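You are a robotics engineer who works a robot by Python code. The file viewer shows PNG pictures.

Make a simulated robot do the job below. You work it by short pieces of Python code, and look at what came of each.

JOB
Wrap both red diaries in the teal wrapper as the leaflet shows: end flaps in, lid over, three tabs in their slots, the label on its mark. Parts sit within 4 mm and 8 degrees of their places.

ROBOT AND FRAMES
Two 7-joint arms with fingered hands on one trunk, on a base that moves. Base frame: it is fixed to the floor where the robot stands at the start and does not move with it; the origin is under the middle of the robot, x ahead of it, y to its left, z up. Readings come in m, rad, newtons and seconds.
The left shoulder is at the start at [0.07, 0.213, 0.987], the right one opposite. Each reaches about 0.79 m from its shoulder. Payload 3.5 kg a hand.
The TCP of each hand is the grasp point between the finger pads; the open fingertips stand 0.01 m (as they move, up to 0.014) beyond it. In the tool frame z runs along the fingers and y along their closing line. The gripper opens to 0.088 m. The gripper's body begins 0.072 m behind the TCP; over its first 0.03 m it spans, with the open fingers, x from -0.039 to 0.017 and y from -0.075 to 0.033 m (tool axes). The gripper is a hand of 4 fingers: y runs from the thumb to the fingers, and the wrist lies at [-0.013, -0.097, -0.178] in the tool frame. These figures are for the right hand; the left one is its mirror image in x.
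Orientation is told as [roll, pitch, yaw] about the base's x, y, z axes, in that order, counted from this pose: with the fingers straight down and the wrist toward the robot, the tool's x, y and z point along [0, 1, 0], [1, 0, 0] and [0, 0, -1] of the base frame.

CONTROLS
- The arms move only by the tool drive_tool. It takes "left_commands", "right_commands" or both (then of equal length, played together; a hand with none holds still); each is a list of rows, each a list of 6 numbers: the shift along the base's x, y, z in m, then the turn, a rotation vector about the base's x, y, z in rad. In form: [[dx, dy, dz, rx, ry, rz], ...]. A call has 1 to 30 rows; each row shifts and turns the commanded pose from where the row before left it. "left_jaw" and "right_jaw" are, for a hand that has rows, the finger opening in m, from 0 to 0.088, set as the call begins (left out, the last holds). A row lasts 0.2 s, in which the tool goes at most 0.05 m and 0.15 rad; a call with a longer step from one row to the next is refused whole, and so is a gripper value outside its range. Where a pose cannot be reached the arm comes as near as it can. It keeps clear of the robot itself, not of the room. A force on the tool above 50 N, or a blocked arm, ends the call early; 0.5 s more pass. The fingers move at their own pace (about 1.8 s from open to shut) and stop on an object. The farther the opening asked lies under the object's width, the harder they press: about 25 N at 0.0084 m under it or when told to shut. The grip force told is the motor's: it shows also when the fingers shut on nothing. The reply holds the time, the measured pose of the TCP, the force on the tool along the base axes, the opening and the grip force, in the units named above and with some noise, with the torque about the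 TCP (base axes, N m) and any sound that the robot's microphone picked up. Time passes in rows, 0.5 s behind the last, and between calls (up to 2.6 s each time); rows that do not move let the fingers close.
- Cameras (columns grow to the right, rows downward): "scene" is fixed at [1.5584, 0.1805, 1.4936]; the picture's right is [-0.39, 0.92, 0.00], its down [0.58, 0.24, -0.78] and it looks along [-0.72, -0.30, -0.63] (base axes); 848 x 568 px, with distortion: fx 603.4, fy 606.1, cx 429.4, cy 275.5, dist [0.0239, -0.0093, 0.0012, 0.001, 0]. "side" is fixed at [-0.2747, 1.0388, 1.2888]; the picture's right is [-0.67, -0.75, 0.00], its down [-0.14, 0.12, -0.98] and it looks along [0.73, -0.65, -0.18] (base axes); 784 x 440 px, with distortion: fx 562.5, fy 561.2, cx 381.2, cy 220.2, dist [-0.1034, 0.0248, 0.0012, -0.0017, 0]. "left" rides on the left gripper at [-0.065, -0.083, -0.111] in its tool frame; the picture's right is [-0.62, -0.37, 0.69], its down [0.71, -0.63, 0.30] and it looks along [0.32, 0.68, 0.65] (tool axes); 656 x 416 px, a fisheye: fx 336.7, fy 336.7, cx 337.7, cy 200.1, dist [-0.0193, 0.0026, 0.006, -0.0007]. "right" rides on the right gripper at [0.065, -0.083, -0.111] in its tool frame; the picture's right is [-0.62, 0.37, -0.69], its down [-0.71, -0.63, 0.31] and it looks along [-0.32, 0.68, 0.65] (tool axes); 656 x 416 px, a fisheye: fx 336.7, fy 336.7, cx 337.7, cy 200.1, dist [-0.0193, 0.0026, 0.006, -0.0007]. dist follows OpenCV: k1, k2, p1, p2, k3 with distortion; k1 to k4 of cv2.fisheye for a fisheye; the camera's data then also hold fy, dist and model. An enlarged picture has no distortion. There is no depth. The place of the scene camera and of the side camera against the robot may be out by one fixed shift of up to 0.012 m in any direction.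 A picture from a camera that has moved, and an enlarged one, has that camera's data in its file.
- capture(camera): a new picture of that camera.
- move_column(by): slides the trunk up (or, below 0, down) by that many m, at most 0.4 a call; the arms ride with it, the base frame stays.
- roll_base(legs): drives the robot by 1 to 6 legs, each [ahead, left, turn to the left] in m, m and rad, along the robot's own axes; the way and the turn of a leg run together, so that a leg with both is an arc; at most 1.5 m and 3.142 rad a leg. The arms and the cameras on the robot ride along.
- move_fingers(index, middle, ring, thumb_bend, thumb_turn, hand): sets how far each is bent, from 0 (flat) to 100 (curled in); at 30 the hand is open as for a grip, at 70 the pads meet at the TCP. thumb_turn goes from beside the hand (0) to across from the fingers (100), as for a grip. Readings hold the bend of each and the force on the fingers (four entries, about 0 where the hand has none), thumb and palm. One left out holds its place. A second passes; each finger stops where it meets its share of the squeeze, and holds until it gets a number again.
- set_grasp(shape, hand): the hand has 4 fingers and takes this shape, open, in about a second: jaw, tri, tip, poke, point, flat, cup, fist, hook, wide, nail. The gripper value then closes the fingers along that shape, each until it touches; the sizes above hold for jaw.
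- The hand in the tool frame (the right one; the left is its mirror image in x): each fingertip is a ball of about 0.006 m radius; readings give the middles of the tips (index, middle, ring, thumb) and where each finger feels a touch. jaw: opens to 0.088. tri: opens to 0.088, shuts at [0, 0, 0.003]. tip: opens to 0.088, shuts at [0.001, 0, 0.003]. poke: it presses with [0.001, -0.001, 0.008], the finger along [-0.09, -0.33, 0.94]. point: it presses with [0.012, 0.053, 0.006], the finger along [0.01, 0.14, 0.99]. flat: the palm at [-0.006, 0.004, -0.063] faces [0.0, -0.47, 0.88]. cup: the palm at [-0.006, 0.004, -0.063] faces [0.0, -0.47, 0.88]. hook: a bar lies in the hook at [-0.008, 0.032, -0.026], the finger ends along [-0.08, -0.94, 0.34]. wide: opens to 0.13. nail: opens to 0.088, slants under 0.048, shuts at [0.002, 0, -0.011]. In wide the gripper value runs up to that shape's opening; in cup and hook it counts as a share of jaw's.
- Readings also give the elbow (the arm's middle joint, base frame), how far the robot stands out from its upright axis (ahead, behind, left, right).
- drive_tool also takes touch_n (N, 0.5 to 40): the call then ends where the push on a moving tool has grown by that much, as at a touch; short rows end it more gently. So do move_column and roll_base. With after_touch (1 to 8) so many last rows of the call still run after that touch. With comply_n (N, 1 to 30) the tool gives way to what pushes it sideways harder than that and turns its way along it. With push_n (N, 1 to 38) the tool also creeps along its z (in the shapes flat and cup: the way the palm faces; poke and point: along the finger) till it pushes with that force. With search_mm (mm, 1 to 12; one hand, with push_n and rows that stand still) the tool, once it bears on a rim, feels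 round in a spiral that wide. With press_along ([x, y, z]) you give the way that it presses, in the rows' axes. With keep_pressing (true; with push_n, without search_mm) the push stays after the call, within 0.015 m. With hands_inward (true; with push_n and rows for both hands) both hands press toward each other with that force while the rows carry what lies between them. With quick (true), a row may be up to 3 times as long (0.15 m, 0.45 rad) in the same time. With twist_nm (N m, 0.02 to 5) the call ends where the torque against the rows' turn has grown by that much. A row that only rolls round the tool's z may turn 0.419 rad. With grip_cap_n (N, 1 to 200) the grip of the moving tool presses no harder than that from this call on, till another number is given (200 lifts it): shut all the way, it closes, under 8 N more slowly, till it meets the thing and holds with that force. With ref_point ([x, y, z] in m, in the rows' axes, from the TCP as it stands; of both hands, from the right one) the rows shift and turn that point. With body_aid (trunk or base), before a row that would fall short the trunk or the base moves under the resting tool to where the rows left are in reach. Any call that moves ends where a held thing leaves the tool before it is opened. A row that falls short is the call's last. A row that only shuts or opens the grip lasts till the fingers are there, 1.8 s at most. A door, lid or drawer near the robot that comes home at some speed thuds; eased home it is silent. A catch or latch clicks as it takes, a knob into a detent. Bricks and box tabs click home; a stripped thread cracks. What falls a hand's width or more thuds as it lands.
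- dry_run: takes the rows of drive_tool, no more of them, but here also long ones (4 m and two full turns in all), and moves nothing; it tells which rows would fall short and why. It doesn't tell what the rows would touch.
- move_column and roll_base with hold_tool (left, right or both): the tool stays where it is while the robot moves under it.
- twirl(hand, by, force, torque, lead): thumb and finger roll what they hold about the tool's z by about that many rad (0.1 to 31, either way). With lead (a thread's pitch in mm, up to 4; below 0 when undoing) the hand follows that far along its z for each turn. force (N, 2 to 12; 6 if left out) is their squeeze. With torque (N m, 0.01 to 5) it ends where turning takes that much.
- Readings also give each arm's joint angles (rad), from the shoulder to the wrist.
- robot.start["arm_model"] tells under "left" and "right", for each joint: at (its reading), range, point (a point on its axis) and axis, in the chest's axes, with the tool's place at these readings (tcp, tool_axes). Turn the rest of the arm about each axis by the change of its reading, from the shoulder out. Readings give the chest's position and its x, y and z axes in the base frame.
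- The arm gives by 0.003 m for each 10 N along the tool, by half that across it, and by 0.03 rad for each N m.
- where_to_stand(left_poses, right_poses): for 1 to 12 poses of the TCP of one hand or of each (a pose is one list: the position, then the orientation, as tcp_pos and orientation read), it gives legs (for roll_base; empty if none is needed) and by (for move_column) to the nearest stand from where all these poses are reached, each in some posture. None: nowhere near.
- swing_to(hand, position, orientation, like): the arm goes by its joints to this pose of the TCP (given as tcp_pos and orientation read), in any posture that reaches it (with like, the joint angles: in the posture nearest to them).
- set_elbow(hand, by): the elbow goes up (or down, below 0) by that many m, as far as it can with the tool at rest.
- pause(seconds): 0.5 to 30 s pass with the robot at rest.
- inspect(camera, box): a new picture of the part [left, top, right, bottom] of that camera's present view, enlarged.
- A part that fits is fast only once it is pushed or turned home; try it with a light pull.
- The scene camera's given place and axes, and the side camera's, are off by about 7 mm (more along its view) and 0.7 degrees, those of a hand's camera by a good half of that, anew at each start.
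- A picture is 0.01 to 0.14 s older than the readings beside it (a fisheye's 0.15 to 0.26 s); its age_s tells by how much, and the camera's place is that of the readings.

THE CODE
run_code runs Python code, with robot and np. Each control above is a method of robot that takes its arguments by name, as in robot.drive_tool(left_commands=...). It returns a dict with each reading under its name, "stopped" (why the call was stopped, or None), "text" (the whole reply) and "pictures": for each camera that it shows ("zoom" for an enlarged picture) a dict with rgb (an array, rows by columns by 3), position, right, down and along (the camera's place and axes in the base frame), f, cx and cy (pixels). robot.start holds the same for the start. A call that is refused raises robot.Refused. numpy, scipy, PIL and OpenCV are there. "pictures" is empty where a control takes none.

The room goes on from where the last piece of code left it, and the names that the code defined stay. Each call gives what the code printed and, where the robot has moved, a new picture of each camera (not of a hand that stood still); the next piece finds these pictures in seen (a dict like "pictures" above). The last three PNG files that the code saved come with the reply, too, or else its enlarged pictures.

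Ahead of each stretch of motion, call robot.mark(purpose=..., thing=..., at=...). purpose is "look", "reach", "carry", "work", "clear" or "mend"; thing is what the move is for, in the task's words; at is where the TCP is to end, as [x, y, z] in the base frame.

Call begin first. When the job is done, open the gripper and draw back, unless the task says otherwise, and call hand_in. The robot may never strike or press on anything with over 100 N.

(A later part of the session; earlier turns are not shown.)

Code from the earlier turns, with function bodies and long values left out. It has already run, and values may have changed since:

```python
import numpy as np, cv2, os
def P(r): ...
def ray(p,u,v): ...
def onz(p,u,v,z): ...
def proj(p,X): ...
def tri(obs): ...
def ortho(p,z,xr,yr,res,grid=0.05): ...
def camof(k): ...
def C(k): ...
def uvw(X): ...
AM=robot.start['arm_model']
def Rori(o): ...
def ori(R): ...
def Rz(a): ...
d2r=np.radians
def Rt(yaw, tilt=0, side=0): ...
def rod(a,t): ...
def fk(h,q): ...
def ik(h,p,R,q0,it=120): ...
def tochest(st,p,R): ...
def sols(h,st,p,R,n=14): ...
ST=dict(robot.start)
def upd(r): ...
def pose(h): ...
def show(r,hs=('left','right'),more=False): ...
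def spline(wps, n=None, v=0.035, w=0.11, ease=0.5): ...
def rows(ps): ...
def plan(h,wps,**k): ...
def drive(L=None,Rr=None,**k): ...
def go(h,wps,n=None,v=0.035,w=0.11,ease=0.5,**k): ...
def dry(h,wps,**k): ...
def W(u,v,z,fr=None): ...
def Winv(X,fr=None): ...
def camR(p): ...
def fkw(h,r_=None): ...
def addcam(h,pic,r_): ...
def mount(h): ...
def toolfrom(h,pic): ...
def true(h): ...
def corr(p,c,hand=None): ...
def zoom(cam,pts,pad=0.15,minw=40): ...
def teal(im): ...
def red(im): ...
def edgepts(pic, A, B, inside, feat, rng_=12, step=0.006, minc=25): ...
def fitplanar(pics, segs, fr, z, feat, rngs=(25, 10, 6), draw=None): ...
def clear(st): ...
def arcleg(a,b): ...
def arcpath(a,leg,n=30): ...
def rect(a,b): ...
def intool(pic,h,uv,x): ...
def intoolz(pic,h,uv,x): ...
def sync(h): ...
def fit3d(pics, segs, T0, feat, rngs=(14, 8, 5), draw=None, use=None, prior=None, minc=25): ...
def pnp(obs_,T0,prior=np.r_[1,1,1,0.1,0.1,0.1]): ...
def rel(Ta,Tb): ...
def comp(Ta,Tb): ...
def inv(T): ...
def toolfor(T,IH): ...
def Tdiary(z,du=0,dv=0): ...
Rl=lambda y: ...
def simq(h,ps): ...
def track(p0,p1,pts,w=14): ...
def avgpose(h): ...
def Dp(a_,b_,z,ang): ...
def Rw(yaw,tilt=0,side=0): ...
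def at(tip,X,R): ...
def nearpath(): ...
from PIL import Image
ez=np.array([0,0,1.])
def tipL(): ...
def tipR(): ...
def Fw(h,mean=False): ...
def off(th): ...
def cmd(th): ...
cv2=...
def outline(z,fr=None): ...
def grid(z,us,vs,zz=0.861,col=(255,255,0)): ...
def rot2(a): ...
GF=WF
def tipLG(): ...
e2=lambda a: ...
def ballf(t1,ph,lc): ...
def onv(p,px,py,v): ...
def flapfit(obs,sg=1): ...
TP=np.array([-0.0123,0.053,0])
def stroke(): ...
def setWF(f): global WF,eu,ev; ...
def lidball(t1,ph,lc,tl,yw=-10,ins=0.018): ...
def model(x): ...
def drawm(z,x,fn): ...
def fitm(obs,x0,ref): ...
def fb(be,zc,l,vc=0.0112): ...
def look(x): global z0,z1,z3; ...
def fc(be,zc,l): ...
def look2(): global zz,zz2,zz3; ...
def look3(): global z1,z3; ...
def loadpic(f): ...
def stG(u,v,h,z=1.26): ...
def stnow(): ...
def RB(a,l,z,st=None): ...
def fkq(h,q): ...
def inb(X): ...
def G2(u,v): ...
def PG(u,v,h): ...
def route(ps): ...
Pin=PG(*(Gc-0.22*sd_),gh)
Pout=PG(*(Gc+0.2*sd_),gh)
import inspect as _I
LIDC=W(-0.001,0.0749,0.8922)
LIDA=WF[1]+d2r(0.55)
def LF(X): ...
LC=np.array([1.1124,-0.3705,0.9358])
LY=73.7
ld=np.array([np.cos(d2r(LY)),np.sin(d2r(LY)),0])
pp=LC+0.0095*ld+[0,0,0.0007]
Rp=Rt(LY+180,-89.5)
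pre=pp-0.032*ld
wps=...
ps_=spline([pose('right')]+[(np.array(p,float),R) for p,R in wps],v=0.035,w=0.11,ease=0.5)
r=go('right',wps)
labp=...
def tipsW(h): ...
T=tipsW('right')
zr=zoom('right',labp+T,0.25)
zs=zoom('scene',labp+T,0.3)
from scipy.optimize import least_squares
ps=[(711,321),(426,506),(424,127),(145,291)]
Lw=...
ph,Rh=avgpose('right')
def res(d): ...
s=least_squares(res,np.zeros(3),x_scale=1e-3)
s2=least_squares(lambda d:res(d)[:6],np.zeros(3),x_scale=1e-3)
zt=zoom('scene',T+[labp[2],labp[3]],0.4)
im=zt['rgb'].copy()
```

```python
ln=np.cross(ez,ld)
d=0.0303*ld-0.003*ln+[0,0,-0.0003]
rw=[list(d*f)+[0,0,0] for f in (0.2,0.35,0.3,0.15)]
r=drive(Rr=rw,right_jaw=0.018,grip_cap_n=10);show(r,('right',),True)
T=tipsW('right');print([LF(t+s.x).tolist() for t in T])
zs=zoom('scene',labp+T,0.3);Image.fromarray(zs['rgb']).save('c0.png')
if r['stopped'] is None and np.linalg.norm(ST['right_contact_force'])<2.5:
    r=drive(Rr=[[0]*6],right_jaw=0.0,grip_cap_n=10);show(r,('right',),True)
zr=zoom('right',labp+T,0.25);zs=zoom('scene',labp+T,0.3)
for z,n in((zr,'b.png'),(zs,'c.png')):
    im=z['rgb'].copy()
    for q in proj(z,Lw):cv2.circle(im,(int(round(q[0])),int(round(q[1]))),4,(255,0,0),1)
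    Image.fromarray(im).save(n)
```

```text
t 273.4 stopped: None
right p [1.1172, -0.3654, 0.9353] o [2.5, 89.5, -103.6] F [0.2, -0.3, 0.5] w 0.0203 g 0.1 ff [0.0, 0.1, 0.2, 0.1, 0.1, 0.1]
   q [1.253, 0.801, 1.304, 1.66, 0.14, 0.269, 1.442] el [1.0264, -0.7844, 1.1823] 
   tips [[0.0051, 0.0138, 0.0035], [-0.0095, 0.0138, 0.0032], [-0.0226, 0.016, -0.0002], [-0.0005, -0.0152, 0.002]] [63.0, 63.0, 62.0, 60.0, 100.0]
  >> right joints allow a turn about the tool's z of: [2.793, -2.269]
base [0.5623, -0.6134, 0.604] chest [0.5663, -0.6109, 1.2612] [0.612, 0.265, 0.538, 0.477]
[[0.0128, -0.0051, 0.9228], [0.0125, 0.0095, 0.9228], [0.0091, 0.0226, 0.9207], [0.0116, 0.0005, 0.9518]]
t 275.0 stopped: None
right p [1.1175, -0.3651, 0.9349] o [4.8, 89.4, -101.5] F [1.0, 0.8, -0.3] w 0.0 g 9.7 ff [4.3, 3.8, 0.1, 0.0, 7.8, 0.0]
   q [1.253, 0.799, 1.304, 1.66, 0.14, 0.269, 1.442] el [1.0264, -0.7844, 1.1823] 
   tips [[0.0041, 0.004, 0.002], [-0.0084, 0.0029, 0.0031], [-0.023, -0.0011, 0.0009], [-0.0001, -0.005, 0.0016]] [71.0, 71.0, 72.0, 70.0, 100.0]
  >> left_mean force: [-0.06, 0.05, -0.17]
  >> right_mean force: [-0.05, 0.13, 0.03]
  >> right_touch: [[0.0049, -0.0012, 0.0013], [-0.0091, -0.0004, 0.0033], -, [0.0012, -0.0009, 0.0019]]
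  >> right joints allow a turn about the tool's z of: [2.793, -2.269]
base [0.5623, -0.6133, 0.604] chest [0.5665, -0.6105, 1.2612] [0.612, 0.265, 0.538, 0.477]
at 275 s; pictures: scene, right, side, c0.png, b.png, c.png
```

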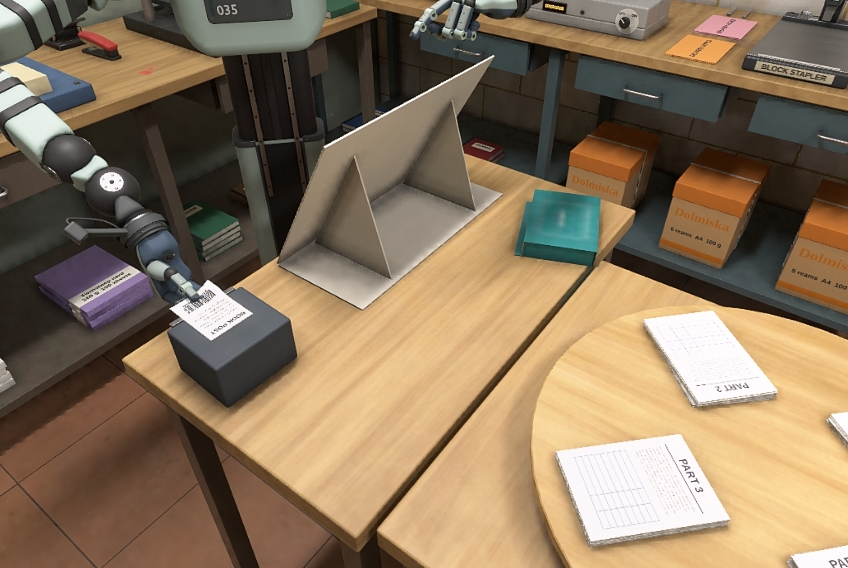

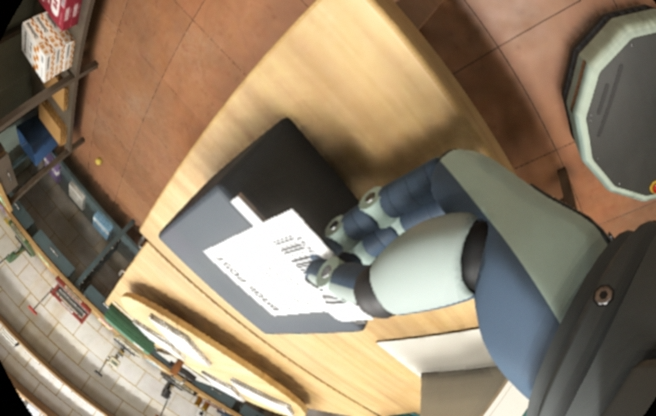

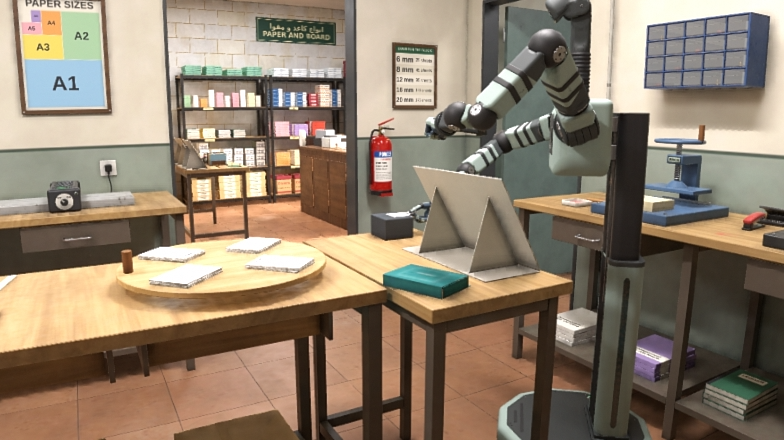

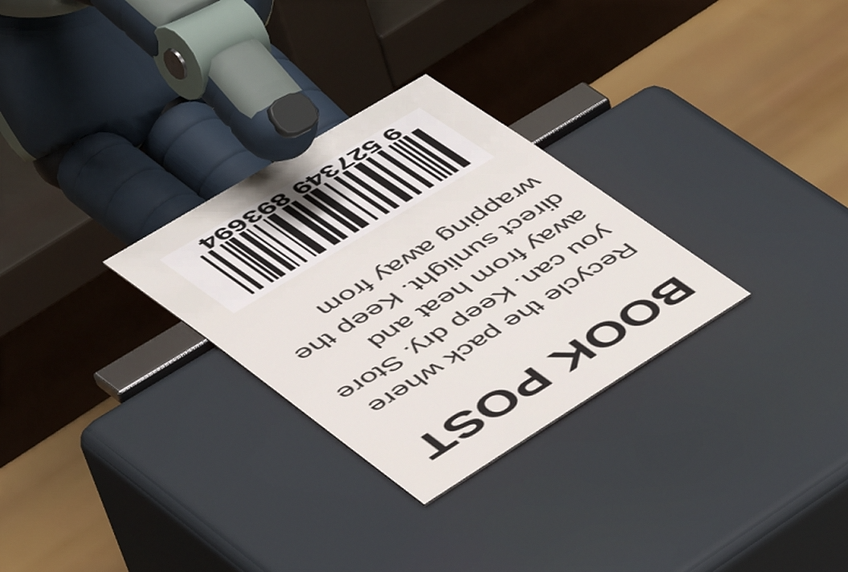

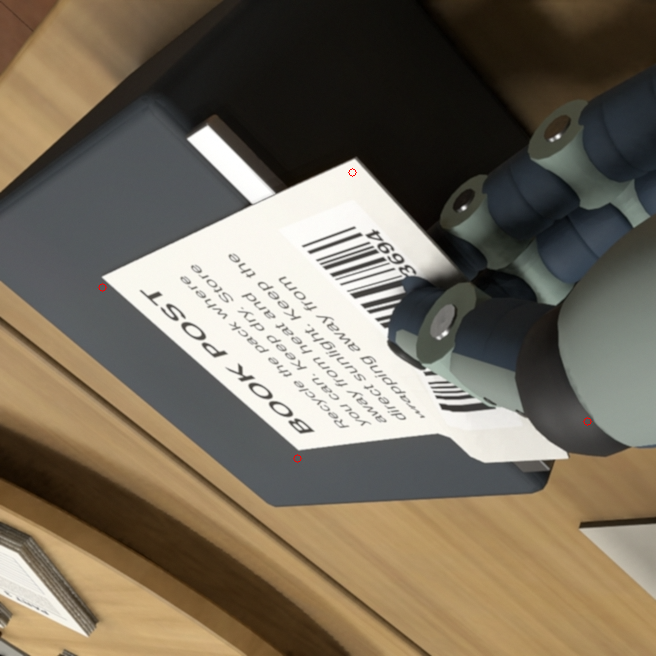

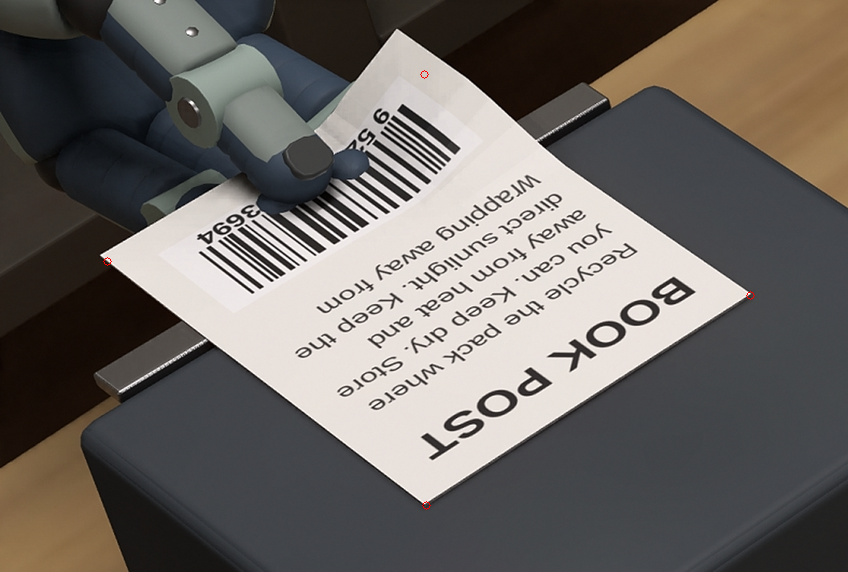

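```python
robot.mark(purpose='carry',thing='label',at=W(-0.04,0.075,0.92).tolist())
rw=[list(0.001*ld+[0,0,dz])+[0,0,0] for dz in (0.004,0.005,0.005,0.005,0.005,0.005)]
r=drive(Rr=rw,touch_n=4);show(r,('right',),True)
T=tipsW('right')
zr=zoom('right',labp+T,0.25);zs=zoom('scene',labp+T,0.4);zd=zoom('side',labp+T,0.6)
for z,n in((zd,'a.png'),(zr,'b.png'),(zs,'c.png')):
    im=z['rgb'].copy()
    for q in proj(z,Lw):cv2.circle(im,(int(round(q[0])),int(round(q[1]))),4,(255,0,0),1)
    Image.fromarray(im).save(n)
```

```text
t 276.6 stopped: None
right p [1.1181, -0.3581, 0.964] o [6.1, 89.3, -100.2] F [0.1, 0.1, 0.4] w 0.0 g 10.6 ff [4.9, 3.1, 0.0, 0.0, 8.2, 0.0]
   q [1.318, 0.813, 1.321, 1.707, 0.213, 0.284, 1.494] el [1.0312, -0.7889, 1.1955] 
   tips [[0.0049, 0.0031, 0.002], [-0.0084, 0.0029, 0.0031], [-0.023, -0.0011, 0.0009], [0.0013, -0.0048, 0.0016]] [71.0, 71.0, 72.0, 70.0, 100.0]
  >> right_touch: [[0.0051, 0.0004, 0.0017], [-0.0093, -0.0008, 0.0031], -, [-0.0008, -0.0006, 0.0013]]
  >> right joints allow a turn about the tool's z of: [2.618, -1.571]
base [0.5623, -0.6134, 0.604] chest [0.5663, -0.6107, 1.2612] [0.616, 0.265, 0.538, 0.479]
at 277 s; pictures: scene, right, side, a.png, b.png, c.png
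```

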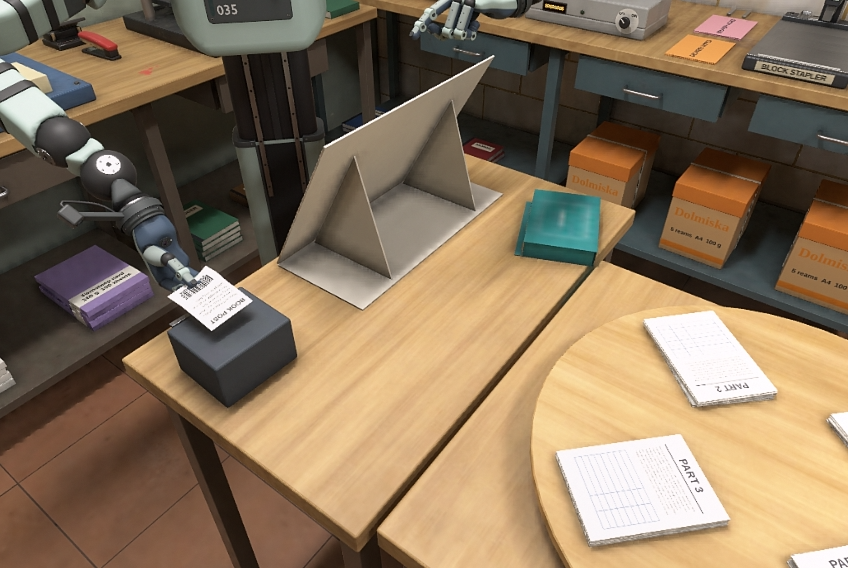

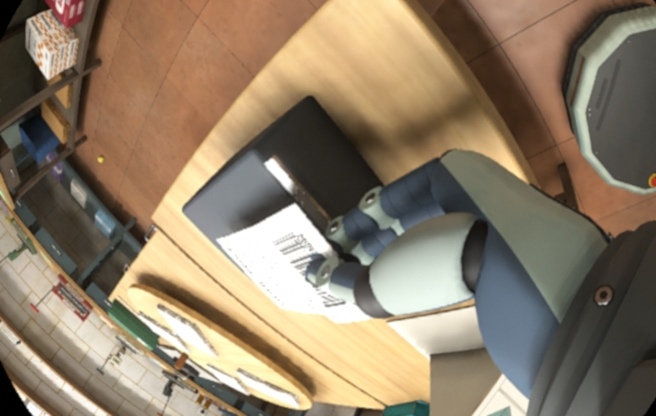

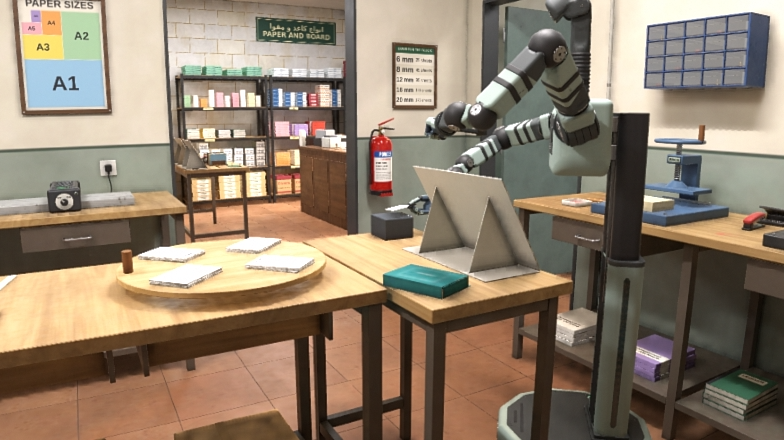

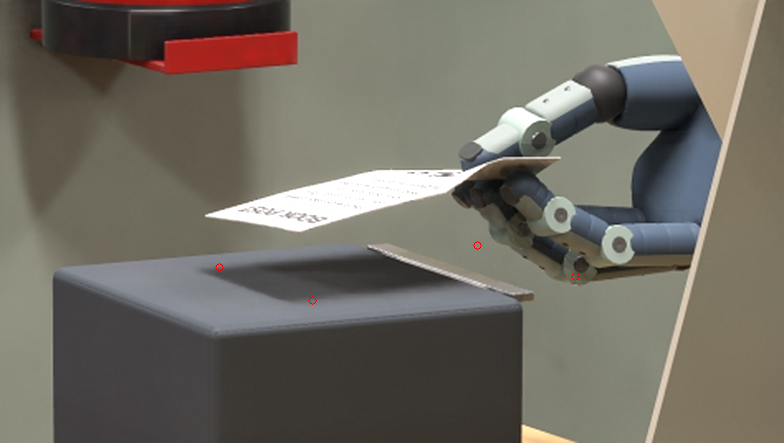

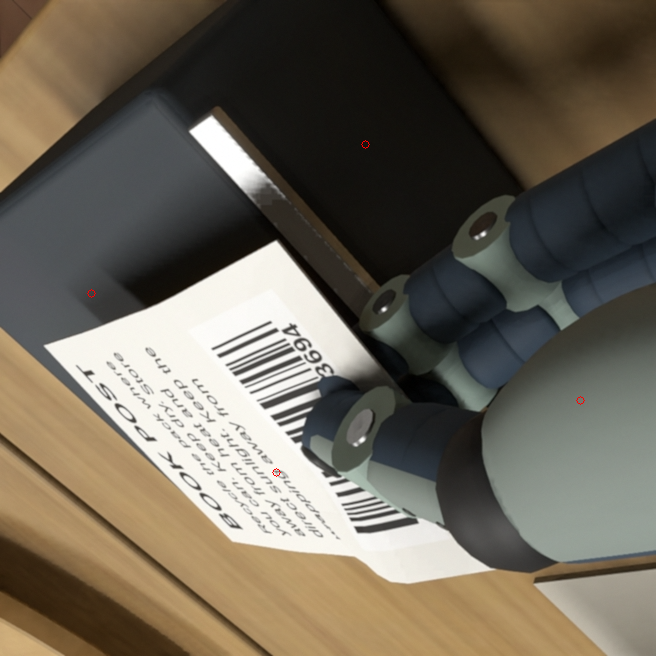

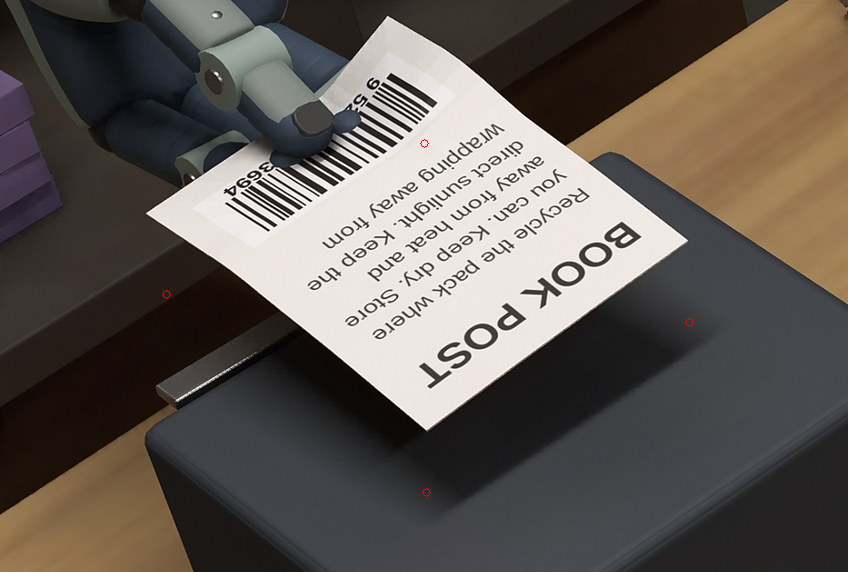

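```python
obs={'A':[(zs,688,240),(zr,234,542),(zd,299,232)],'B':[(zs,428,430),(zr,44,345),(zd,205,215)],'C':[(zs,388,16),(zd,560,158)],'D':[(zs,147,214),(zr,277,240)]}
ph,Rh=avgpose('right');LT={}
for k,o in obs.items():
    X,e=tri([o[0],o[1]]) ;X3,e3=tri(o)
    LT[k]=Rh.T@(X-ph-s.x);print(k,LT[k].round(4),e,(Rh.T@(X3-ph-s.x)).round(4),e3)
print(AM['right']['range'],AM['left']['range'])
print('Pin in GF',Winv(np.r_[Pin[:2],0],GF),np.degrees(Pin[2]-GF[1]))
qR0=np.array([2.002,0.576,1.606,2.157,1.112,0.246,2.539]);qL0=np.array(ST['left_joint angles'])
def simst(h,st,q,ps):
    out=[]
    for p_,R_ in ps:
        pc,Rc=tochest(st,p_,R_);q,e=ik(h,pc,Rc,q);out.append((q,e))
    return out
def atq(h,st,q):
    f=fk(h,q);A=Rz(d2r(st[2]));return A@f[0]+[st[0],st[1],st[3]],A@f[1]
Rq=Rt(np.degrees(LIDA)+180,-68);pq=W(-0.028,0.075,0.93)
for cand in [(-0.486,-0.15,20.7),(-0.47,-0.1,10),(-0.46,-0.05,0),(-0.45,0.0,0),(-0.45,0.05,-10),(-0.45,0.1,-15),(-0.45,0.15,-22),(-0.45,0.2,-30)]:
    st=stG(*cand)
    pr=spline([atq('right',st,qR0),(pq+[0,0,0.1],Rq),(pq,Rq)],n=16);o=simst('right',st,qR0,pr)
    Rl=Rw(-100,18);pl=spline([atq('left',st,qL0),at(TP,W(0.035,0.12,0.98),Rl),at(TP,W(0.033,0.075,0.899),Rl)],n=16);ol=simst('left',st,qL0,pl)
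    print(cand,'clr %.3f'%clear(st),'\n  R',o[-1][0].round(2),'err %.4f'%max(e for q,e in o),'max q7 %.2f'%max(q[6] for q,e in o),'\n  L',ol[-1][0].round(2),'err %.4f'%max(e for q,e in ol))
```

```text
A [-0.0339  0.0071  0.0805] [0.0015, 0.0015] [-0.0334  0.0065  0.0819] [0.0018, 0.0019, 0.0015]
B [0.032  0.0119 0.0811] [0.0014, 0.0014] [0.0325 0.0113 0.0826] [0.0017, 0.0018, 0.0013]
C [-0.0298 -0.0095 -0.0114] [0.0005, 0.0005] [-0.0298 -0.0095 -0.0114] [0.0005, 0.0005]
D [ 0.0338  0.0044 -0.011 ] [0.0007, 0.0007] [ 0.0338  0.0044 -0.011 ] [0.0007, 0.0007]
[[-1.15192, 2.96706], [-0.40143, 2.56563], [-2.56563, 2.56563], [0.03491, 2.51327], [-1.46608, 1.46608], [-2.00713, 2.00713], [-3.00197, 3.00197]] [[-1.15192, 2.96706], [-0.40143, 2.56563], [-2.56563, 2.56563], [0.03491, 2.51327], [-1.46608, 1.46608], [-2.00713, 2.00713], [-3.00197, 3.00197]]
Pin in GF [-0.486  -0.1507  0.    ] 20.7
(-0.486, -0.15, 20.7) clr 0.054 
  R [ 1.3  -0.03  1.51  1.48  1.4   0.8   2.97] err 0.0238 max q7 3.00 
  L [ 1.21  0.13  0.96  0.2   0.   -1.37 -2.01] err 0.0005
(-0.47, -0.1, 10) clr 0.058 
  R [ 1.31 -0.1   1.46  1.57  1.38  0.79  2.94] err 0.0201 max q7 3.00 
  L [ 1.5   0.42  0.23  0.94 -0.96 -0.68 -1.31] err 0.0000
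(-0.46, -0.05, 0) clr 0.058 
  R [ 1.36 -0.14  1.37  1.66  1.29  0.75  2.88] err 0.0113 max q7 3.00 
  L [ 1.68  0.52  0.03  1.36 -0.94 -0.42 -1.48] err 0.0000
(-0.45, 0.0, 0) clr 0.046 
  R [1.3  0.02 1.42 1.86 1.39 0.83 2.93] err 0.0209 max q7 3.00 
  L [ 1.71  0.42  0.03  1.49 -0.89 -0.28 -1.51] err 0.0000
(-0.45, 0.05, -10) clr 0.035 
  R [1.38 0.03 1.33 1.89 1.18 0.76 2.73] err 0.0002 max q7 3.00 
  L [ 1.77  0.52 -0.02  1.69 -0.88 -0.12 -1.59] err 0.0000
(-0.45, 0.1, -15) clr 0.033 
  R [1.53 0.08 1.17 1.96 0.95 0.68 2.64] err 0.0000 max q7 2.91 
  L [ 1.78  0.52 -0.01  1.78 -0.87  0.   -1.6 ] err 0.0000
(-0.45, 0.15, -22) clr 0.033 
  R [1.5  0.16 1.19 1.95 0.86 0.63 2.38] err 0.0000 max q7 2.74 
  L [ 1.78  0.56 -0.01  1.86 -0.87  0.13 -1.61] err 0.0000
(-0.45, 0.2, -30) clr 0.037 
  R [1.49 0.19 1.22 1.89 0.78 0.52 2.14] err 0.0000 max q7 2.60 
  L [ 1.78  0.62 -0.01  1.93 -0.87  0.24 -1.62] err 0.0000
at 277 s; pictures: none, as the robot has not moved
```

```python
robot.mark(purpose='carry',thing='label',at=pq.tolist())
wps=[((1.10,-0.368,1.06),Rt(LY+180,-88)),((1.06,-0.36,1.165),Rt(LY+181,-86)),((0.99,-0.33,1.215),Rt(LY+182,-85))]
ps_=spline([pose('right')]+[(np.array(p,float),R) for p,R in wps],v=0.035,w=0.11,ease=0.5)
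print([np.round(Winv(p_,GF),3).tolist() for p_,R_ in ps_])
r=go('right',wps);show(r,('right',),True)
ok=r['stopped'] is None and ST['right_finger forces'][4]>3
legs=route([PG(-0.14,-0.62,38),Pout])
if ok:
    r=upd(robot.roll_base(legs=[list(map(float,l)) for l in legs]));show(r,more=True)
    print(Pout);legs2=route([Pin,PG(-0.47,0.21,-32)])
```

```text
[[0.548, -0.195, 0.964], [0.547, -0.198, 0.981], [0.544, -0.203, 1.004], [0.54, -0.207, 1.032], [0.533, -0.21, 1.062], [0.524, -0.211, 1.096], [0.512, -0.212, 1.13], [0.497, -0.212, 1.158], [0.479, -0.211, 1.18], [0.457, -0.208, 1.196], [0.435, -0.204, 1.208], [0.417, -0.201, 1.215]]
t 279.4 stopped: None
right p [0.9898, -0.3292, 1.215] o [-0.2, 85.2, -104.4] F [0.4, 0.4, -0.6] w 0.0 g 9.8 ff [5.0, 3.3, 0.0, 0.0, 8.5, 0.1]
   q [1.96, 0.646, 1.6, 2.133, 1.044, 0.215, 2.391] el [1.0206, -0.7438, 1.3605] 
   tips [[0.0051, 0.0038, 0.0028], [-0.0088, 0.0025, 0.0026], [-0.023, -0.0011, 0.0009], [0.0013, -0.0048, 0.0016]] [71.0, 71.0, 72.0, 71.0, 100.0]
  >> right_touch: [[0.0053, 0.0008, 0.0016], [-0.0082, -0.0011, 0.0025], -, [0.0001, -0.0012, 0.0031]]
  >> right joints allow a turn about the tool's z of: [1.745, -1.396]
base [0.5623, -0.6134, 0.604] chest [0.5658, -0.6084, 1.2626] [0.526, 0.265, 0.538, 0.426]
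[-0.181  0.125 -0.201] clear [0.058 0.058 0.086]
[-0.135  0.164 -0.302] clear [0.086 0.049 0.049]
t 282.9 stopped: None
left p [0.61, -0.1519, 1.2004] o [0.2, -37.9, -54.7] F [0.4, 1.3, 0.0] w 0.0001 g 0.0 ff [0.1, 0.1, 0.0, 0.1, 0.0, 0.0]
   q [2.758, 0.752, -0.483, 1.854, -1.107, -0.56, -1.15] el [0.3037, -0.0303, 1.4433] 
   tips [[-0.0121, 0.0532, 0.0003], [0.0087, -0.0063, -0.0476], [0.0209, -0.0083, -0.0524], [-0.0161, 0.0266, -0.0222]] [29.0, 100.0, 100.0, 98.0, 87.0]
right p [0.6845, -0.4269, 1.2142] o [0.4, 85.3, -132.7] F [-1.2, -0.7, 0.1] w 0.0 g 9.9 ff [5.0, 3.4, 0.1, 0.1, 8.5, 0.0]
   q [1.96, 0.646, 1.6, 2.133, 1.042, 0.215, 2.388] el [0.5131, -0.8056, 1.3613] 
   tips [[0.0051, 0.0038, 0.0028], [-0.0088, 0.0025, 0.0026], [-0.023, -0.0011, 0.0009], [0.0013, -0.0048, 0.0016]] [71.0, 71.0, 72.0, 71.0, 100.0]
  >> right_touch: [[0.0051, 0.0, 0.0015], [-0.0082, -0.0014, 0.0025], -, [-0.0005, -0.0012, 0.0037]]
base [0.1799, -0.468, 0.1] chest [0.1782, -0.4671, 1.2626] [0.526, 0.265, 0.539, 0.426]
[ 0.17242151 -0.46657891  0.10074699]
[-0.007  0.422  0.001] clear [0.056 0.02  0.054]
[-0.02   0.374 -0.92 ] clear [0.054 0.054 0.059]
at 283 s; pictures: scene, right, left, side
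```

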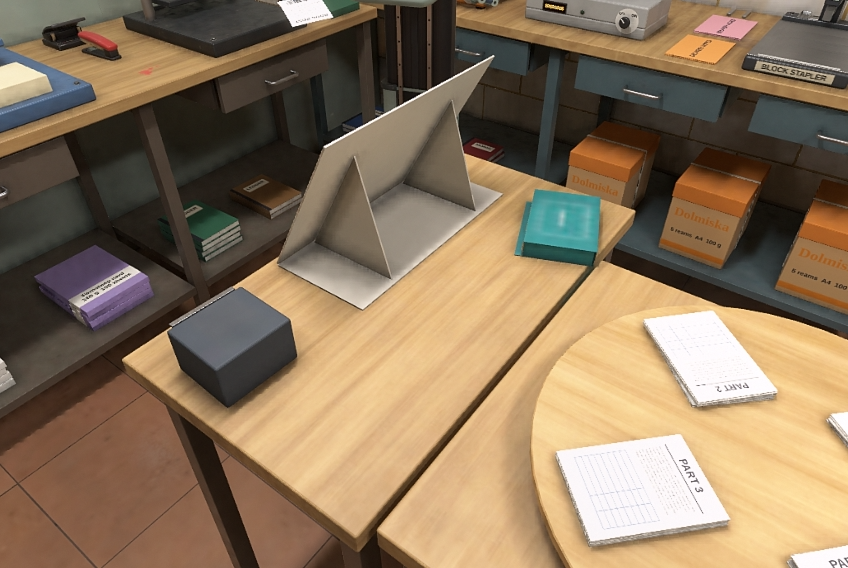

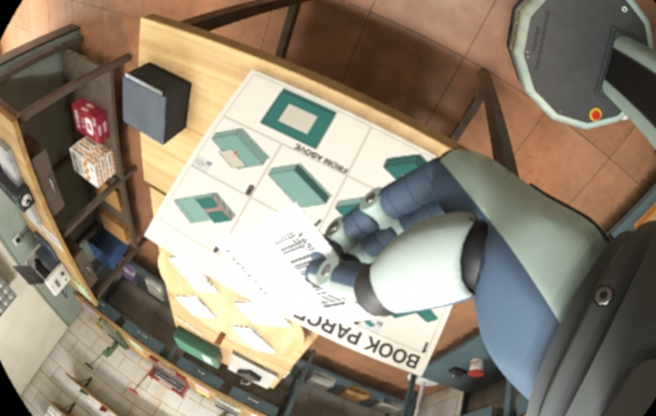

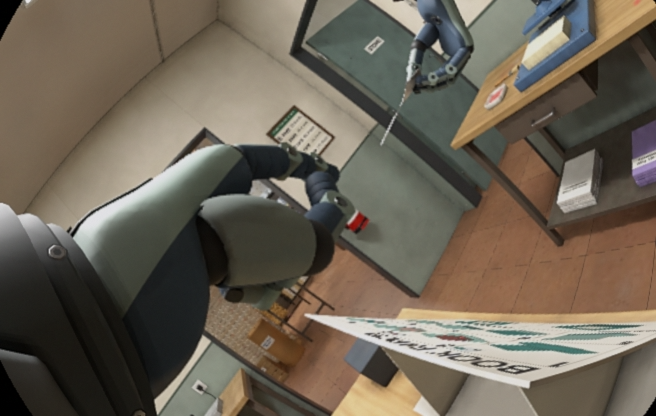

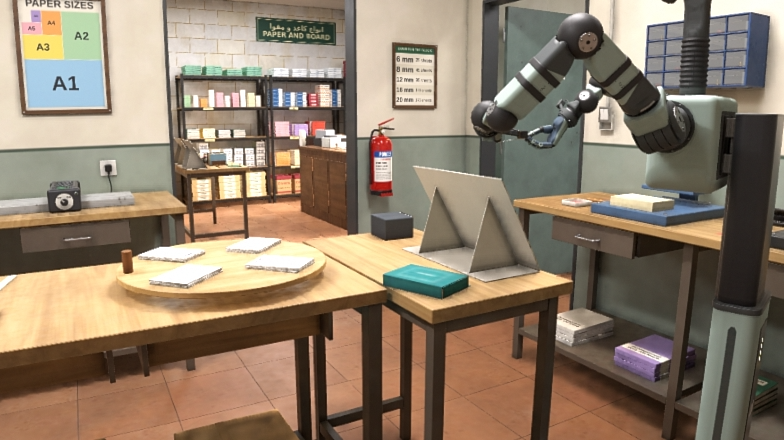

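```python
best=None
for b in (0,0.004,0.007,0.01,0.014):
    Pi=Pin-np.r_[b*np.cos(Pin[2]),b*np.sin(Pin[2]),0];a=np.array(ST['robot x, y, heading']);l=arcleg(a,Pi)
    c=min(clear([*s_[:2],np.degrees(s_[2])]) for s_ in arcpath(a,l,40));print(b,round(c,4))
    if best is None or c>best[0]+0.0005:best=(c,Pi)
legs2=route([best[1],PG(-0.47,0.21,-32)])
r=upd(robot.roll_base(legs=[list(map(float,l)) for l in legs2]));show(r,more=True)
print(PG(-0.47,0.21,-32),clear(stnow()))
```

```text
0 0.0199
0.004 0.0211
0.007 0.0219
0.01 0.021
0.014 0.0182
[-0.014  0.422  0.001] clear [0.056 0.022 0.047]
[-0.014  0.377 -0.92 ] clear [0.047 0.047 0.059]
t 288.6 stopped: None
left p [0.7496, 0.1384, 1.1997] o [0.0, -37.9, -106.7] F [0.3, 0.0, 0.7] w 0.0001 g 0.1 ff [0.0, 0.0, 0.1, 0.1, 0.0, 0.0]
   q [2.758, 0.752, -0.485, 1.852, -1.107, -0.562, -1.15] el [0.6588, 0.4551, 1.4427] 
   tips [[-0.0121, 0.0532, 0.0003], [0.0087, -0.0063, -0.0476], [0.0209, -0.0083, -0.0524], [-0.0161, 0.0266, -0.0222]] [29.0, 100.0, 100.0, 98.0, 87.0]
right p [0.5793, -0.0887, 1.2159] o [0.2, 85.1, 175.2] F [0.2, 0.3, -0.4] w 0.0 g 9.9 ff [5.1, 3.7, 0.0, 0.0, 9.0, 0.1]
   q [1.96, 0.644, 1.6, 2.133, 1.044, 0.215, 2.391] el [0.1754, -0.1883, 1.3585] 
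   tips [[0.0051, 0.0038, 0.0028], [-0.0089, 0.0029, 0.0036], [-0.023, -0.0011, 0.0009], [0.0002, -0.0052, 0.0023]] [71.0, 71.0, 72.0, 71.0, 100.0]
  >> right_touch: [[0.0056, 0.0001, 0.0023], [-0.0076, -0.0011, 0.0034], -, [-0.0003, -0.0017, 0.0022]]
base [0.232, 0.2855, -0.812] chest [0.2363, 0.2842, 1.2621] [0.526, 0.265, 0.54, 0.425]
[ 0.23859954  0.29569546 -0.81904152] 0.05822450100358484
at 289 s; pictures: scene, right, left, side
```

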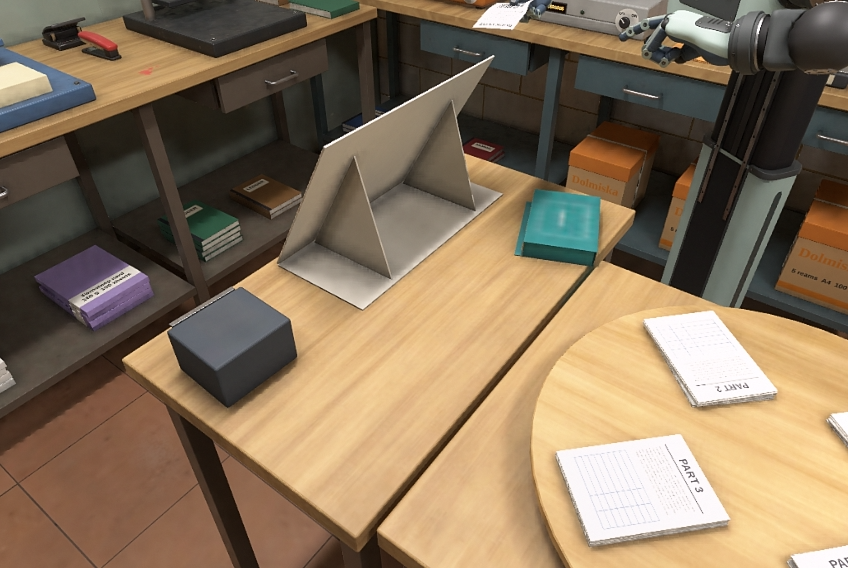

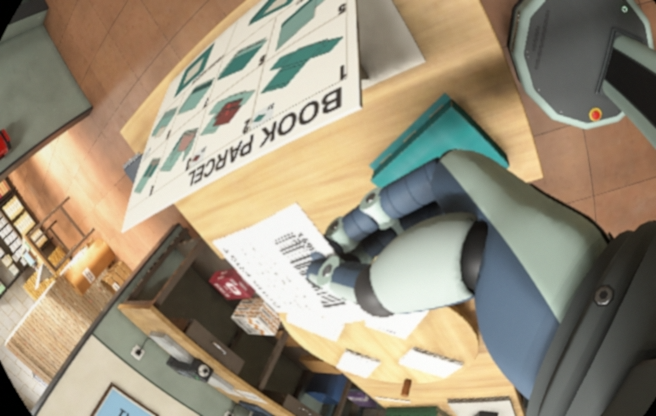

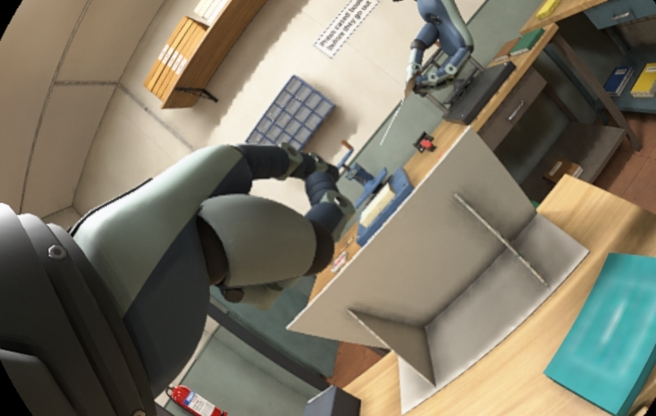

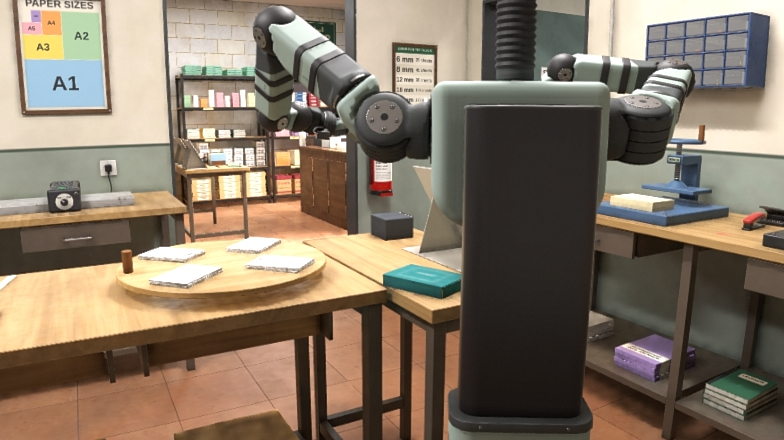

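```python
lu=np.array([np.cos(LIDA),np.sin(LIDA),0]);lv=np.cross(ez,lu)
def LD(u,v,z):return LIDC+u*lu+v*lv+z*ez
def LI(X):d=np.array(X)-LIDC;return np.array([d@lu,d@lv,d[2]])
At=np.array([-0.0336,0.007,0.081]);Bt=np.array([0.0323,0.0116,0.082]);Mt=(At+Bt)/2
def Rlab(th,At,Bt):
    e1=(At-Bt)/np.linalg.norm(At-Bt);e3=np.array([0,0,1.]);e3=e3-e1*(e1@e3);e3/=np.linalg.norm(e3)
    w3=lu*np.cos(d2r(th))-ez*np.sin(d2r(th))
    return np.c_[lv,np.cross(w3,lv),w3]@np.c_[e1,np.cross(e3,e1),e3].T
Rq=Rlab(22,At,Bt);hov=at(Mt,LD(0.047,0,0.009),Rq);print(LI(hov[0]))
robot.mark(purpose='carry',thing='label',at=at(Mt,LD(0.047,0,0),Rq)[0].tolist())
Rmid=Rlab(14,At,Bt)
wR=[(hov[0]+[-0.012,-0.035,0.2],Rz(d2r(-4))@Rmid),(hov[0]+[0,0,0.06],Rq),hov]
Rl=Rw(-100,16)
wL=[at(TP,LD(0.05,0.10,0.19),Rw(-105,26)),at(TP,LD(0.04,0.09,0.09),Rl),at(TP,LD(0.036,0.075,0.055),Rl)]
n=14
for h,w in(('right',wR),('left',wL)):
    ps_=spline([pose(h)]+w,n=n,ease=0.55)
    for (p_,R_),(q,e,js) in list(zip(ps_,simq(h,ps_)))[::3]+[(ps_[-1],simq(h,ps_)[-1])]:print(h,LI(p_).round(3),q.round(2),round(e,4),js[3].round(2))
RW=plan('right',wR,n=n,ease=0.55);LW=plan('left',wL,n=n,ease=0.55)
print(np.linalg.norm(np.array(RW)[:,:3],axis=1).round(3),np.linalg.norm(np.array(LW)[:,:3],axis=1).round(3))
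print(robot.dry_run(left_commands=LW,right_commands=RW)['text'])
```

```text
[-0.0250645   0.00123275  0.04817079]
right [-0.092 -0.129  0.324] [1.96 0.64 1.6  2.13 1.04 0.21 2.38] 0.0 [ 0.18 -0.19  1.36]
right [-0.067 -0.079  0.298] [1.96 0.47 1.58 2.12 1.07 0.24 2.46] 0.0 [ 0.23 -0.17  1.37]
right [-0.042 -0.03   0.244] [1.9  0.28 1.51 2.06 1.07 0.28 2.44] 0.0 [ 0.28 -0.15  1.36]
right [-0.028 -0.004  0.158] [1.75 0.14 1.39 1.96 1.01 0.38 2.36] 0.0 [ 0.32 -0.13  1.31]
right [-0.025  0.001  0.08 ] [1.6  0.09 1.26 1.84 0.89 0.46 2.21] 0.0 [ 0.33 -0.13  1.26]
right [-0.025  0.001  0.048] [1.53 0.08 1.21 1.79 0.81 0.5  2.13] 0.0 [ 0.33 -0.12  1.24]
left [0.113 0.068 0.308] [ 2.75  0.75 -0.48  1.85 -1.1  -0.56 -1.15] 0.0 [0.66 0.45 1.44]
left [0.1   0.101 0.269] [ 2.78  0.71 -0.65  2.01 -1.1  -0.51 -1.31] 0.0 [0.65 0.46 1.45]
left [0.083 0.136 0.206] [ 2.71  0.71 -0.78  2.17 -1.06 -0.4  -1.56] 0.0 [0.66 0.45 1.44]
left [0.068 0.142 0.132] [ 2.52  0.75 -0.68  2.24 -0.95 -0.18 -1.72] 0.0 [0.69 0.43 1.41]
left [0.06  0.135 0.066] [ 2.27  0.8  -0.47  2.2  -0.85  0.02 -1.76] 0.0 [0.71 0.41 1.37]
left [0.057 0.123 0.04 ] [ 2.13  0.82 -0.33  2.14 -0.83  0.07 -1.76] 0.0 [0.72 0.41 1.34]
[0.016 0.021 0.025 0.027 0.027 0.025 0.028 0.031 0.032 0.03  0.026 0.022
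 0.019 0.014] [0.013 0.018 0.021 0.024 0.025 0.025 0.025 0.025 0.026 0.025 0.023 0.019
 0.016 0.012]
every row is in reach
left fingertips at the last pose, as now bent (base frame): [[0.673, 0.133, 0.947], [0.694, 0.203, 0.977], [0.707, 0.206, 0.981], [0.67, 0.166, 0.961]]
right fingertips at the last pose, as now bent (base frame): [[0.626, 0.045, 0.935], [0.624, 0.059, 0.935], [0.621, 0.073, 0.938], [0.627, 0.051, 0.943]]
at 289 s; pictures: scene, side
```

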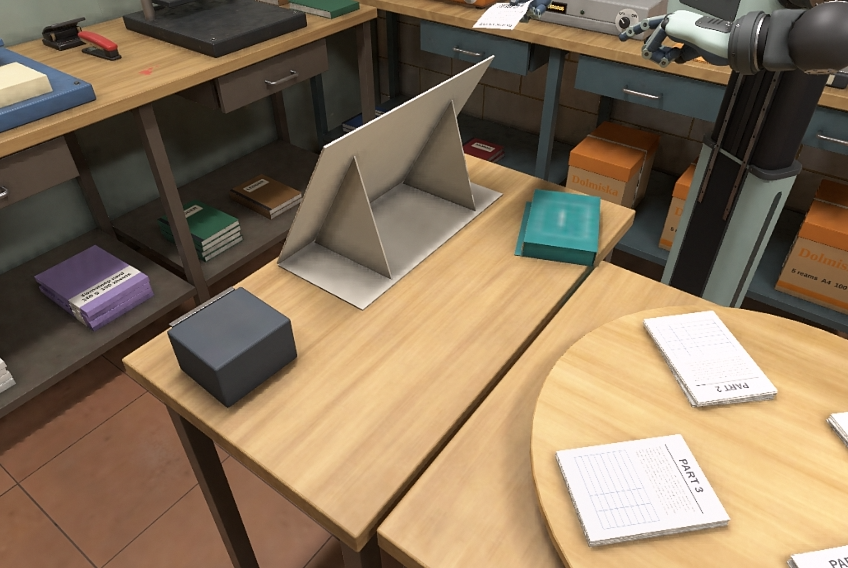

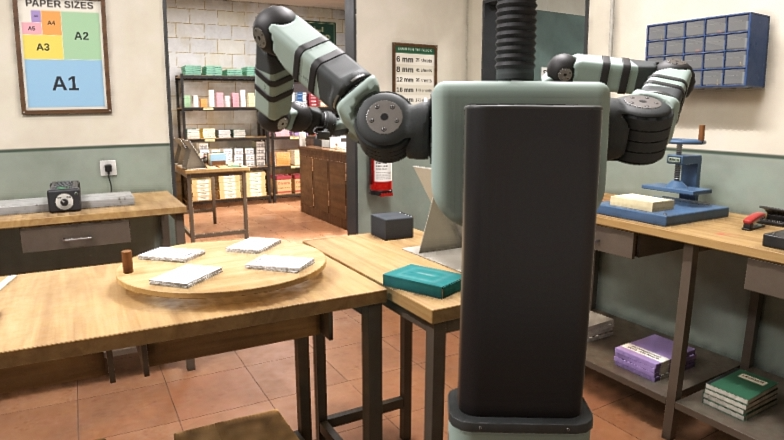

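```python
r=drive(L=LW,Rr=RW);show(r,more=True)
def labW():
    p,R=avgpose('right');return [p+R@x for x in (At,Bt,LT['C'],LT['D'])]
LIDP=[LD(u,v,0) for u,v in((-.0878,-.0608),(-.0878,.0608),(.0878,.0608),(.0878,-.0608))]
MARK=[LD(u,v,0) for u,v in((-.047,-.0326),(-.047,.0326),(.047,.0326),(.047,-.0326))]
def look3(cams=('scene','right','left'),extra=None):
    Z={};ex=extra if extra is not None else []
    for c in cams:
        z=zoom(c,(LIDP if c in('scene','side') else MARK)+ex,0.15 if c in('scene','side') else 0.5);Z[c]=z;im=z['rgb'].copy()
        for pts,col in((LIDP,(255,255,0)),(MARK,(255,0,0)),(ex,(0,0,255))):
            if len(pts):
                for q in proj(z,pts):cv2.circle(im,(int(round(q[0])),int(round(q[1]))),3,col,1)
        Image.fromarray(im).save(f'z_{c}.png')
    return Z
Z=look3(extra=labW());print([LI(x).round(4).tolist() for x in labW()])
```

```text
t 291.7 stopped: None
left p [0.6848, 0.1848, 0.9325] o [0.2, -15.6, -91.4] F [0.3, 0.2, 0.1] w 0.0001 g 0.1 ff [0.0, 0.0, 0.0, 0.0, 0.0, 0.0]
   q [2.128, 0.787, -0.361, 2.152, -0.873, 0.084, -1.765] el [0.7187, 0.396, 1.3439] 
   tips [[-0.0121, 0.0532, 0.0003], [0.0087, -0.0063, -0.0476], [0.0209, -0.0083, -0.0524], [-0.0161, 0.0266, -0.0222]] [29.0, 100.0, 100.0, 98.0, 87.0]
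right p [0.6237, 0.0499, 0.9388] o [11.1, 67.9, -159.7] F [-0.5, 0.0, -0.3] w 0.0 g 10.2 ff [5.0, 3.3, 0.0, 0.0, 8.1, 0.1]
   q [1.538, 0.089, 1.201, 1.81, 0.803, 0.513, 2.14] el [0.3314, -0.1269, 1.24] 
   tips [[0.0051, 0.0038, 0.0028], [-0.0086, 0.0017, 0.0032], [-0.023, -0.0011, 0.0009], [0.0002, -0.0052, 0.0023]] [71.0, 71.0, 72.0, 71.0, 100.0]
  >> right_touch: [[0.0046, -0.0001, 0.0029], [-0.0076, -0.0018, 0.0029], -, [-0.0002, -0.0009, 0.0025]]
  >> left joints allow a turn about the tool's z of: [2.443, -1.047]
  >> right joints allow a turn about the tool's z of: [2.793, -1.222]
base [0.2321, 0.2856, -0.812] chest [0.2357, 0.286, 1.2604] [0.46, 0.265, 0.502, 0.276]
[[0.0452, 0.0323, 0.0087], [0.0452, -0.0338, 0.0089], [-0.0346, 0.0313, 0.0582], [-0.0386, -0.0333, 0.0498]]
at 292 s; pictures: scene, right, left, side, z_scene.png, z_right.png, z_left.png
```

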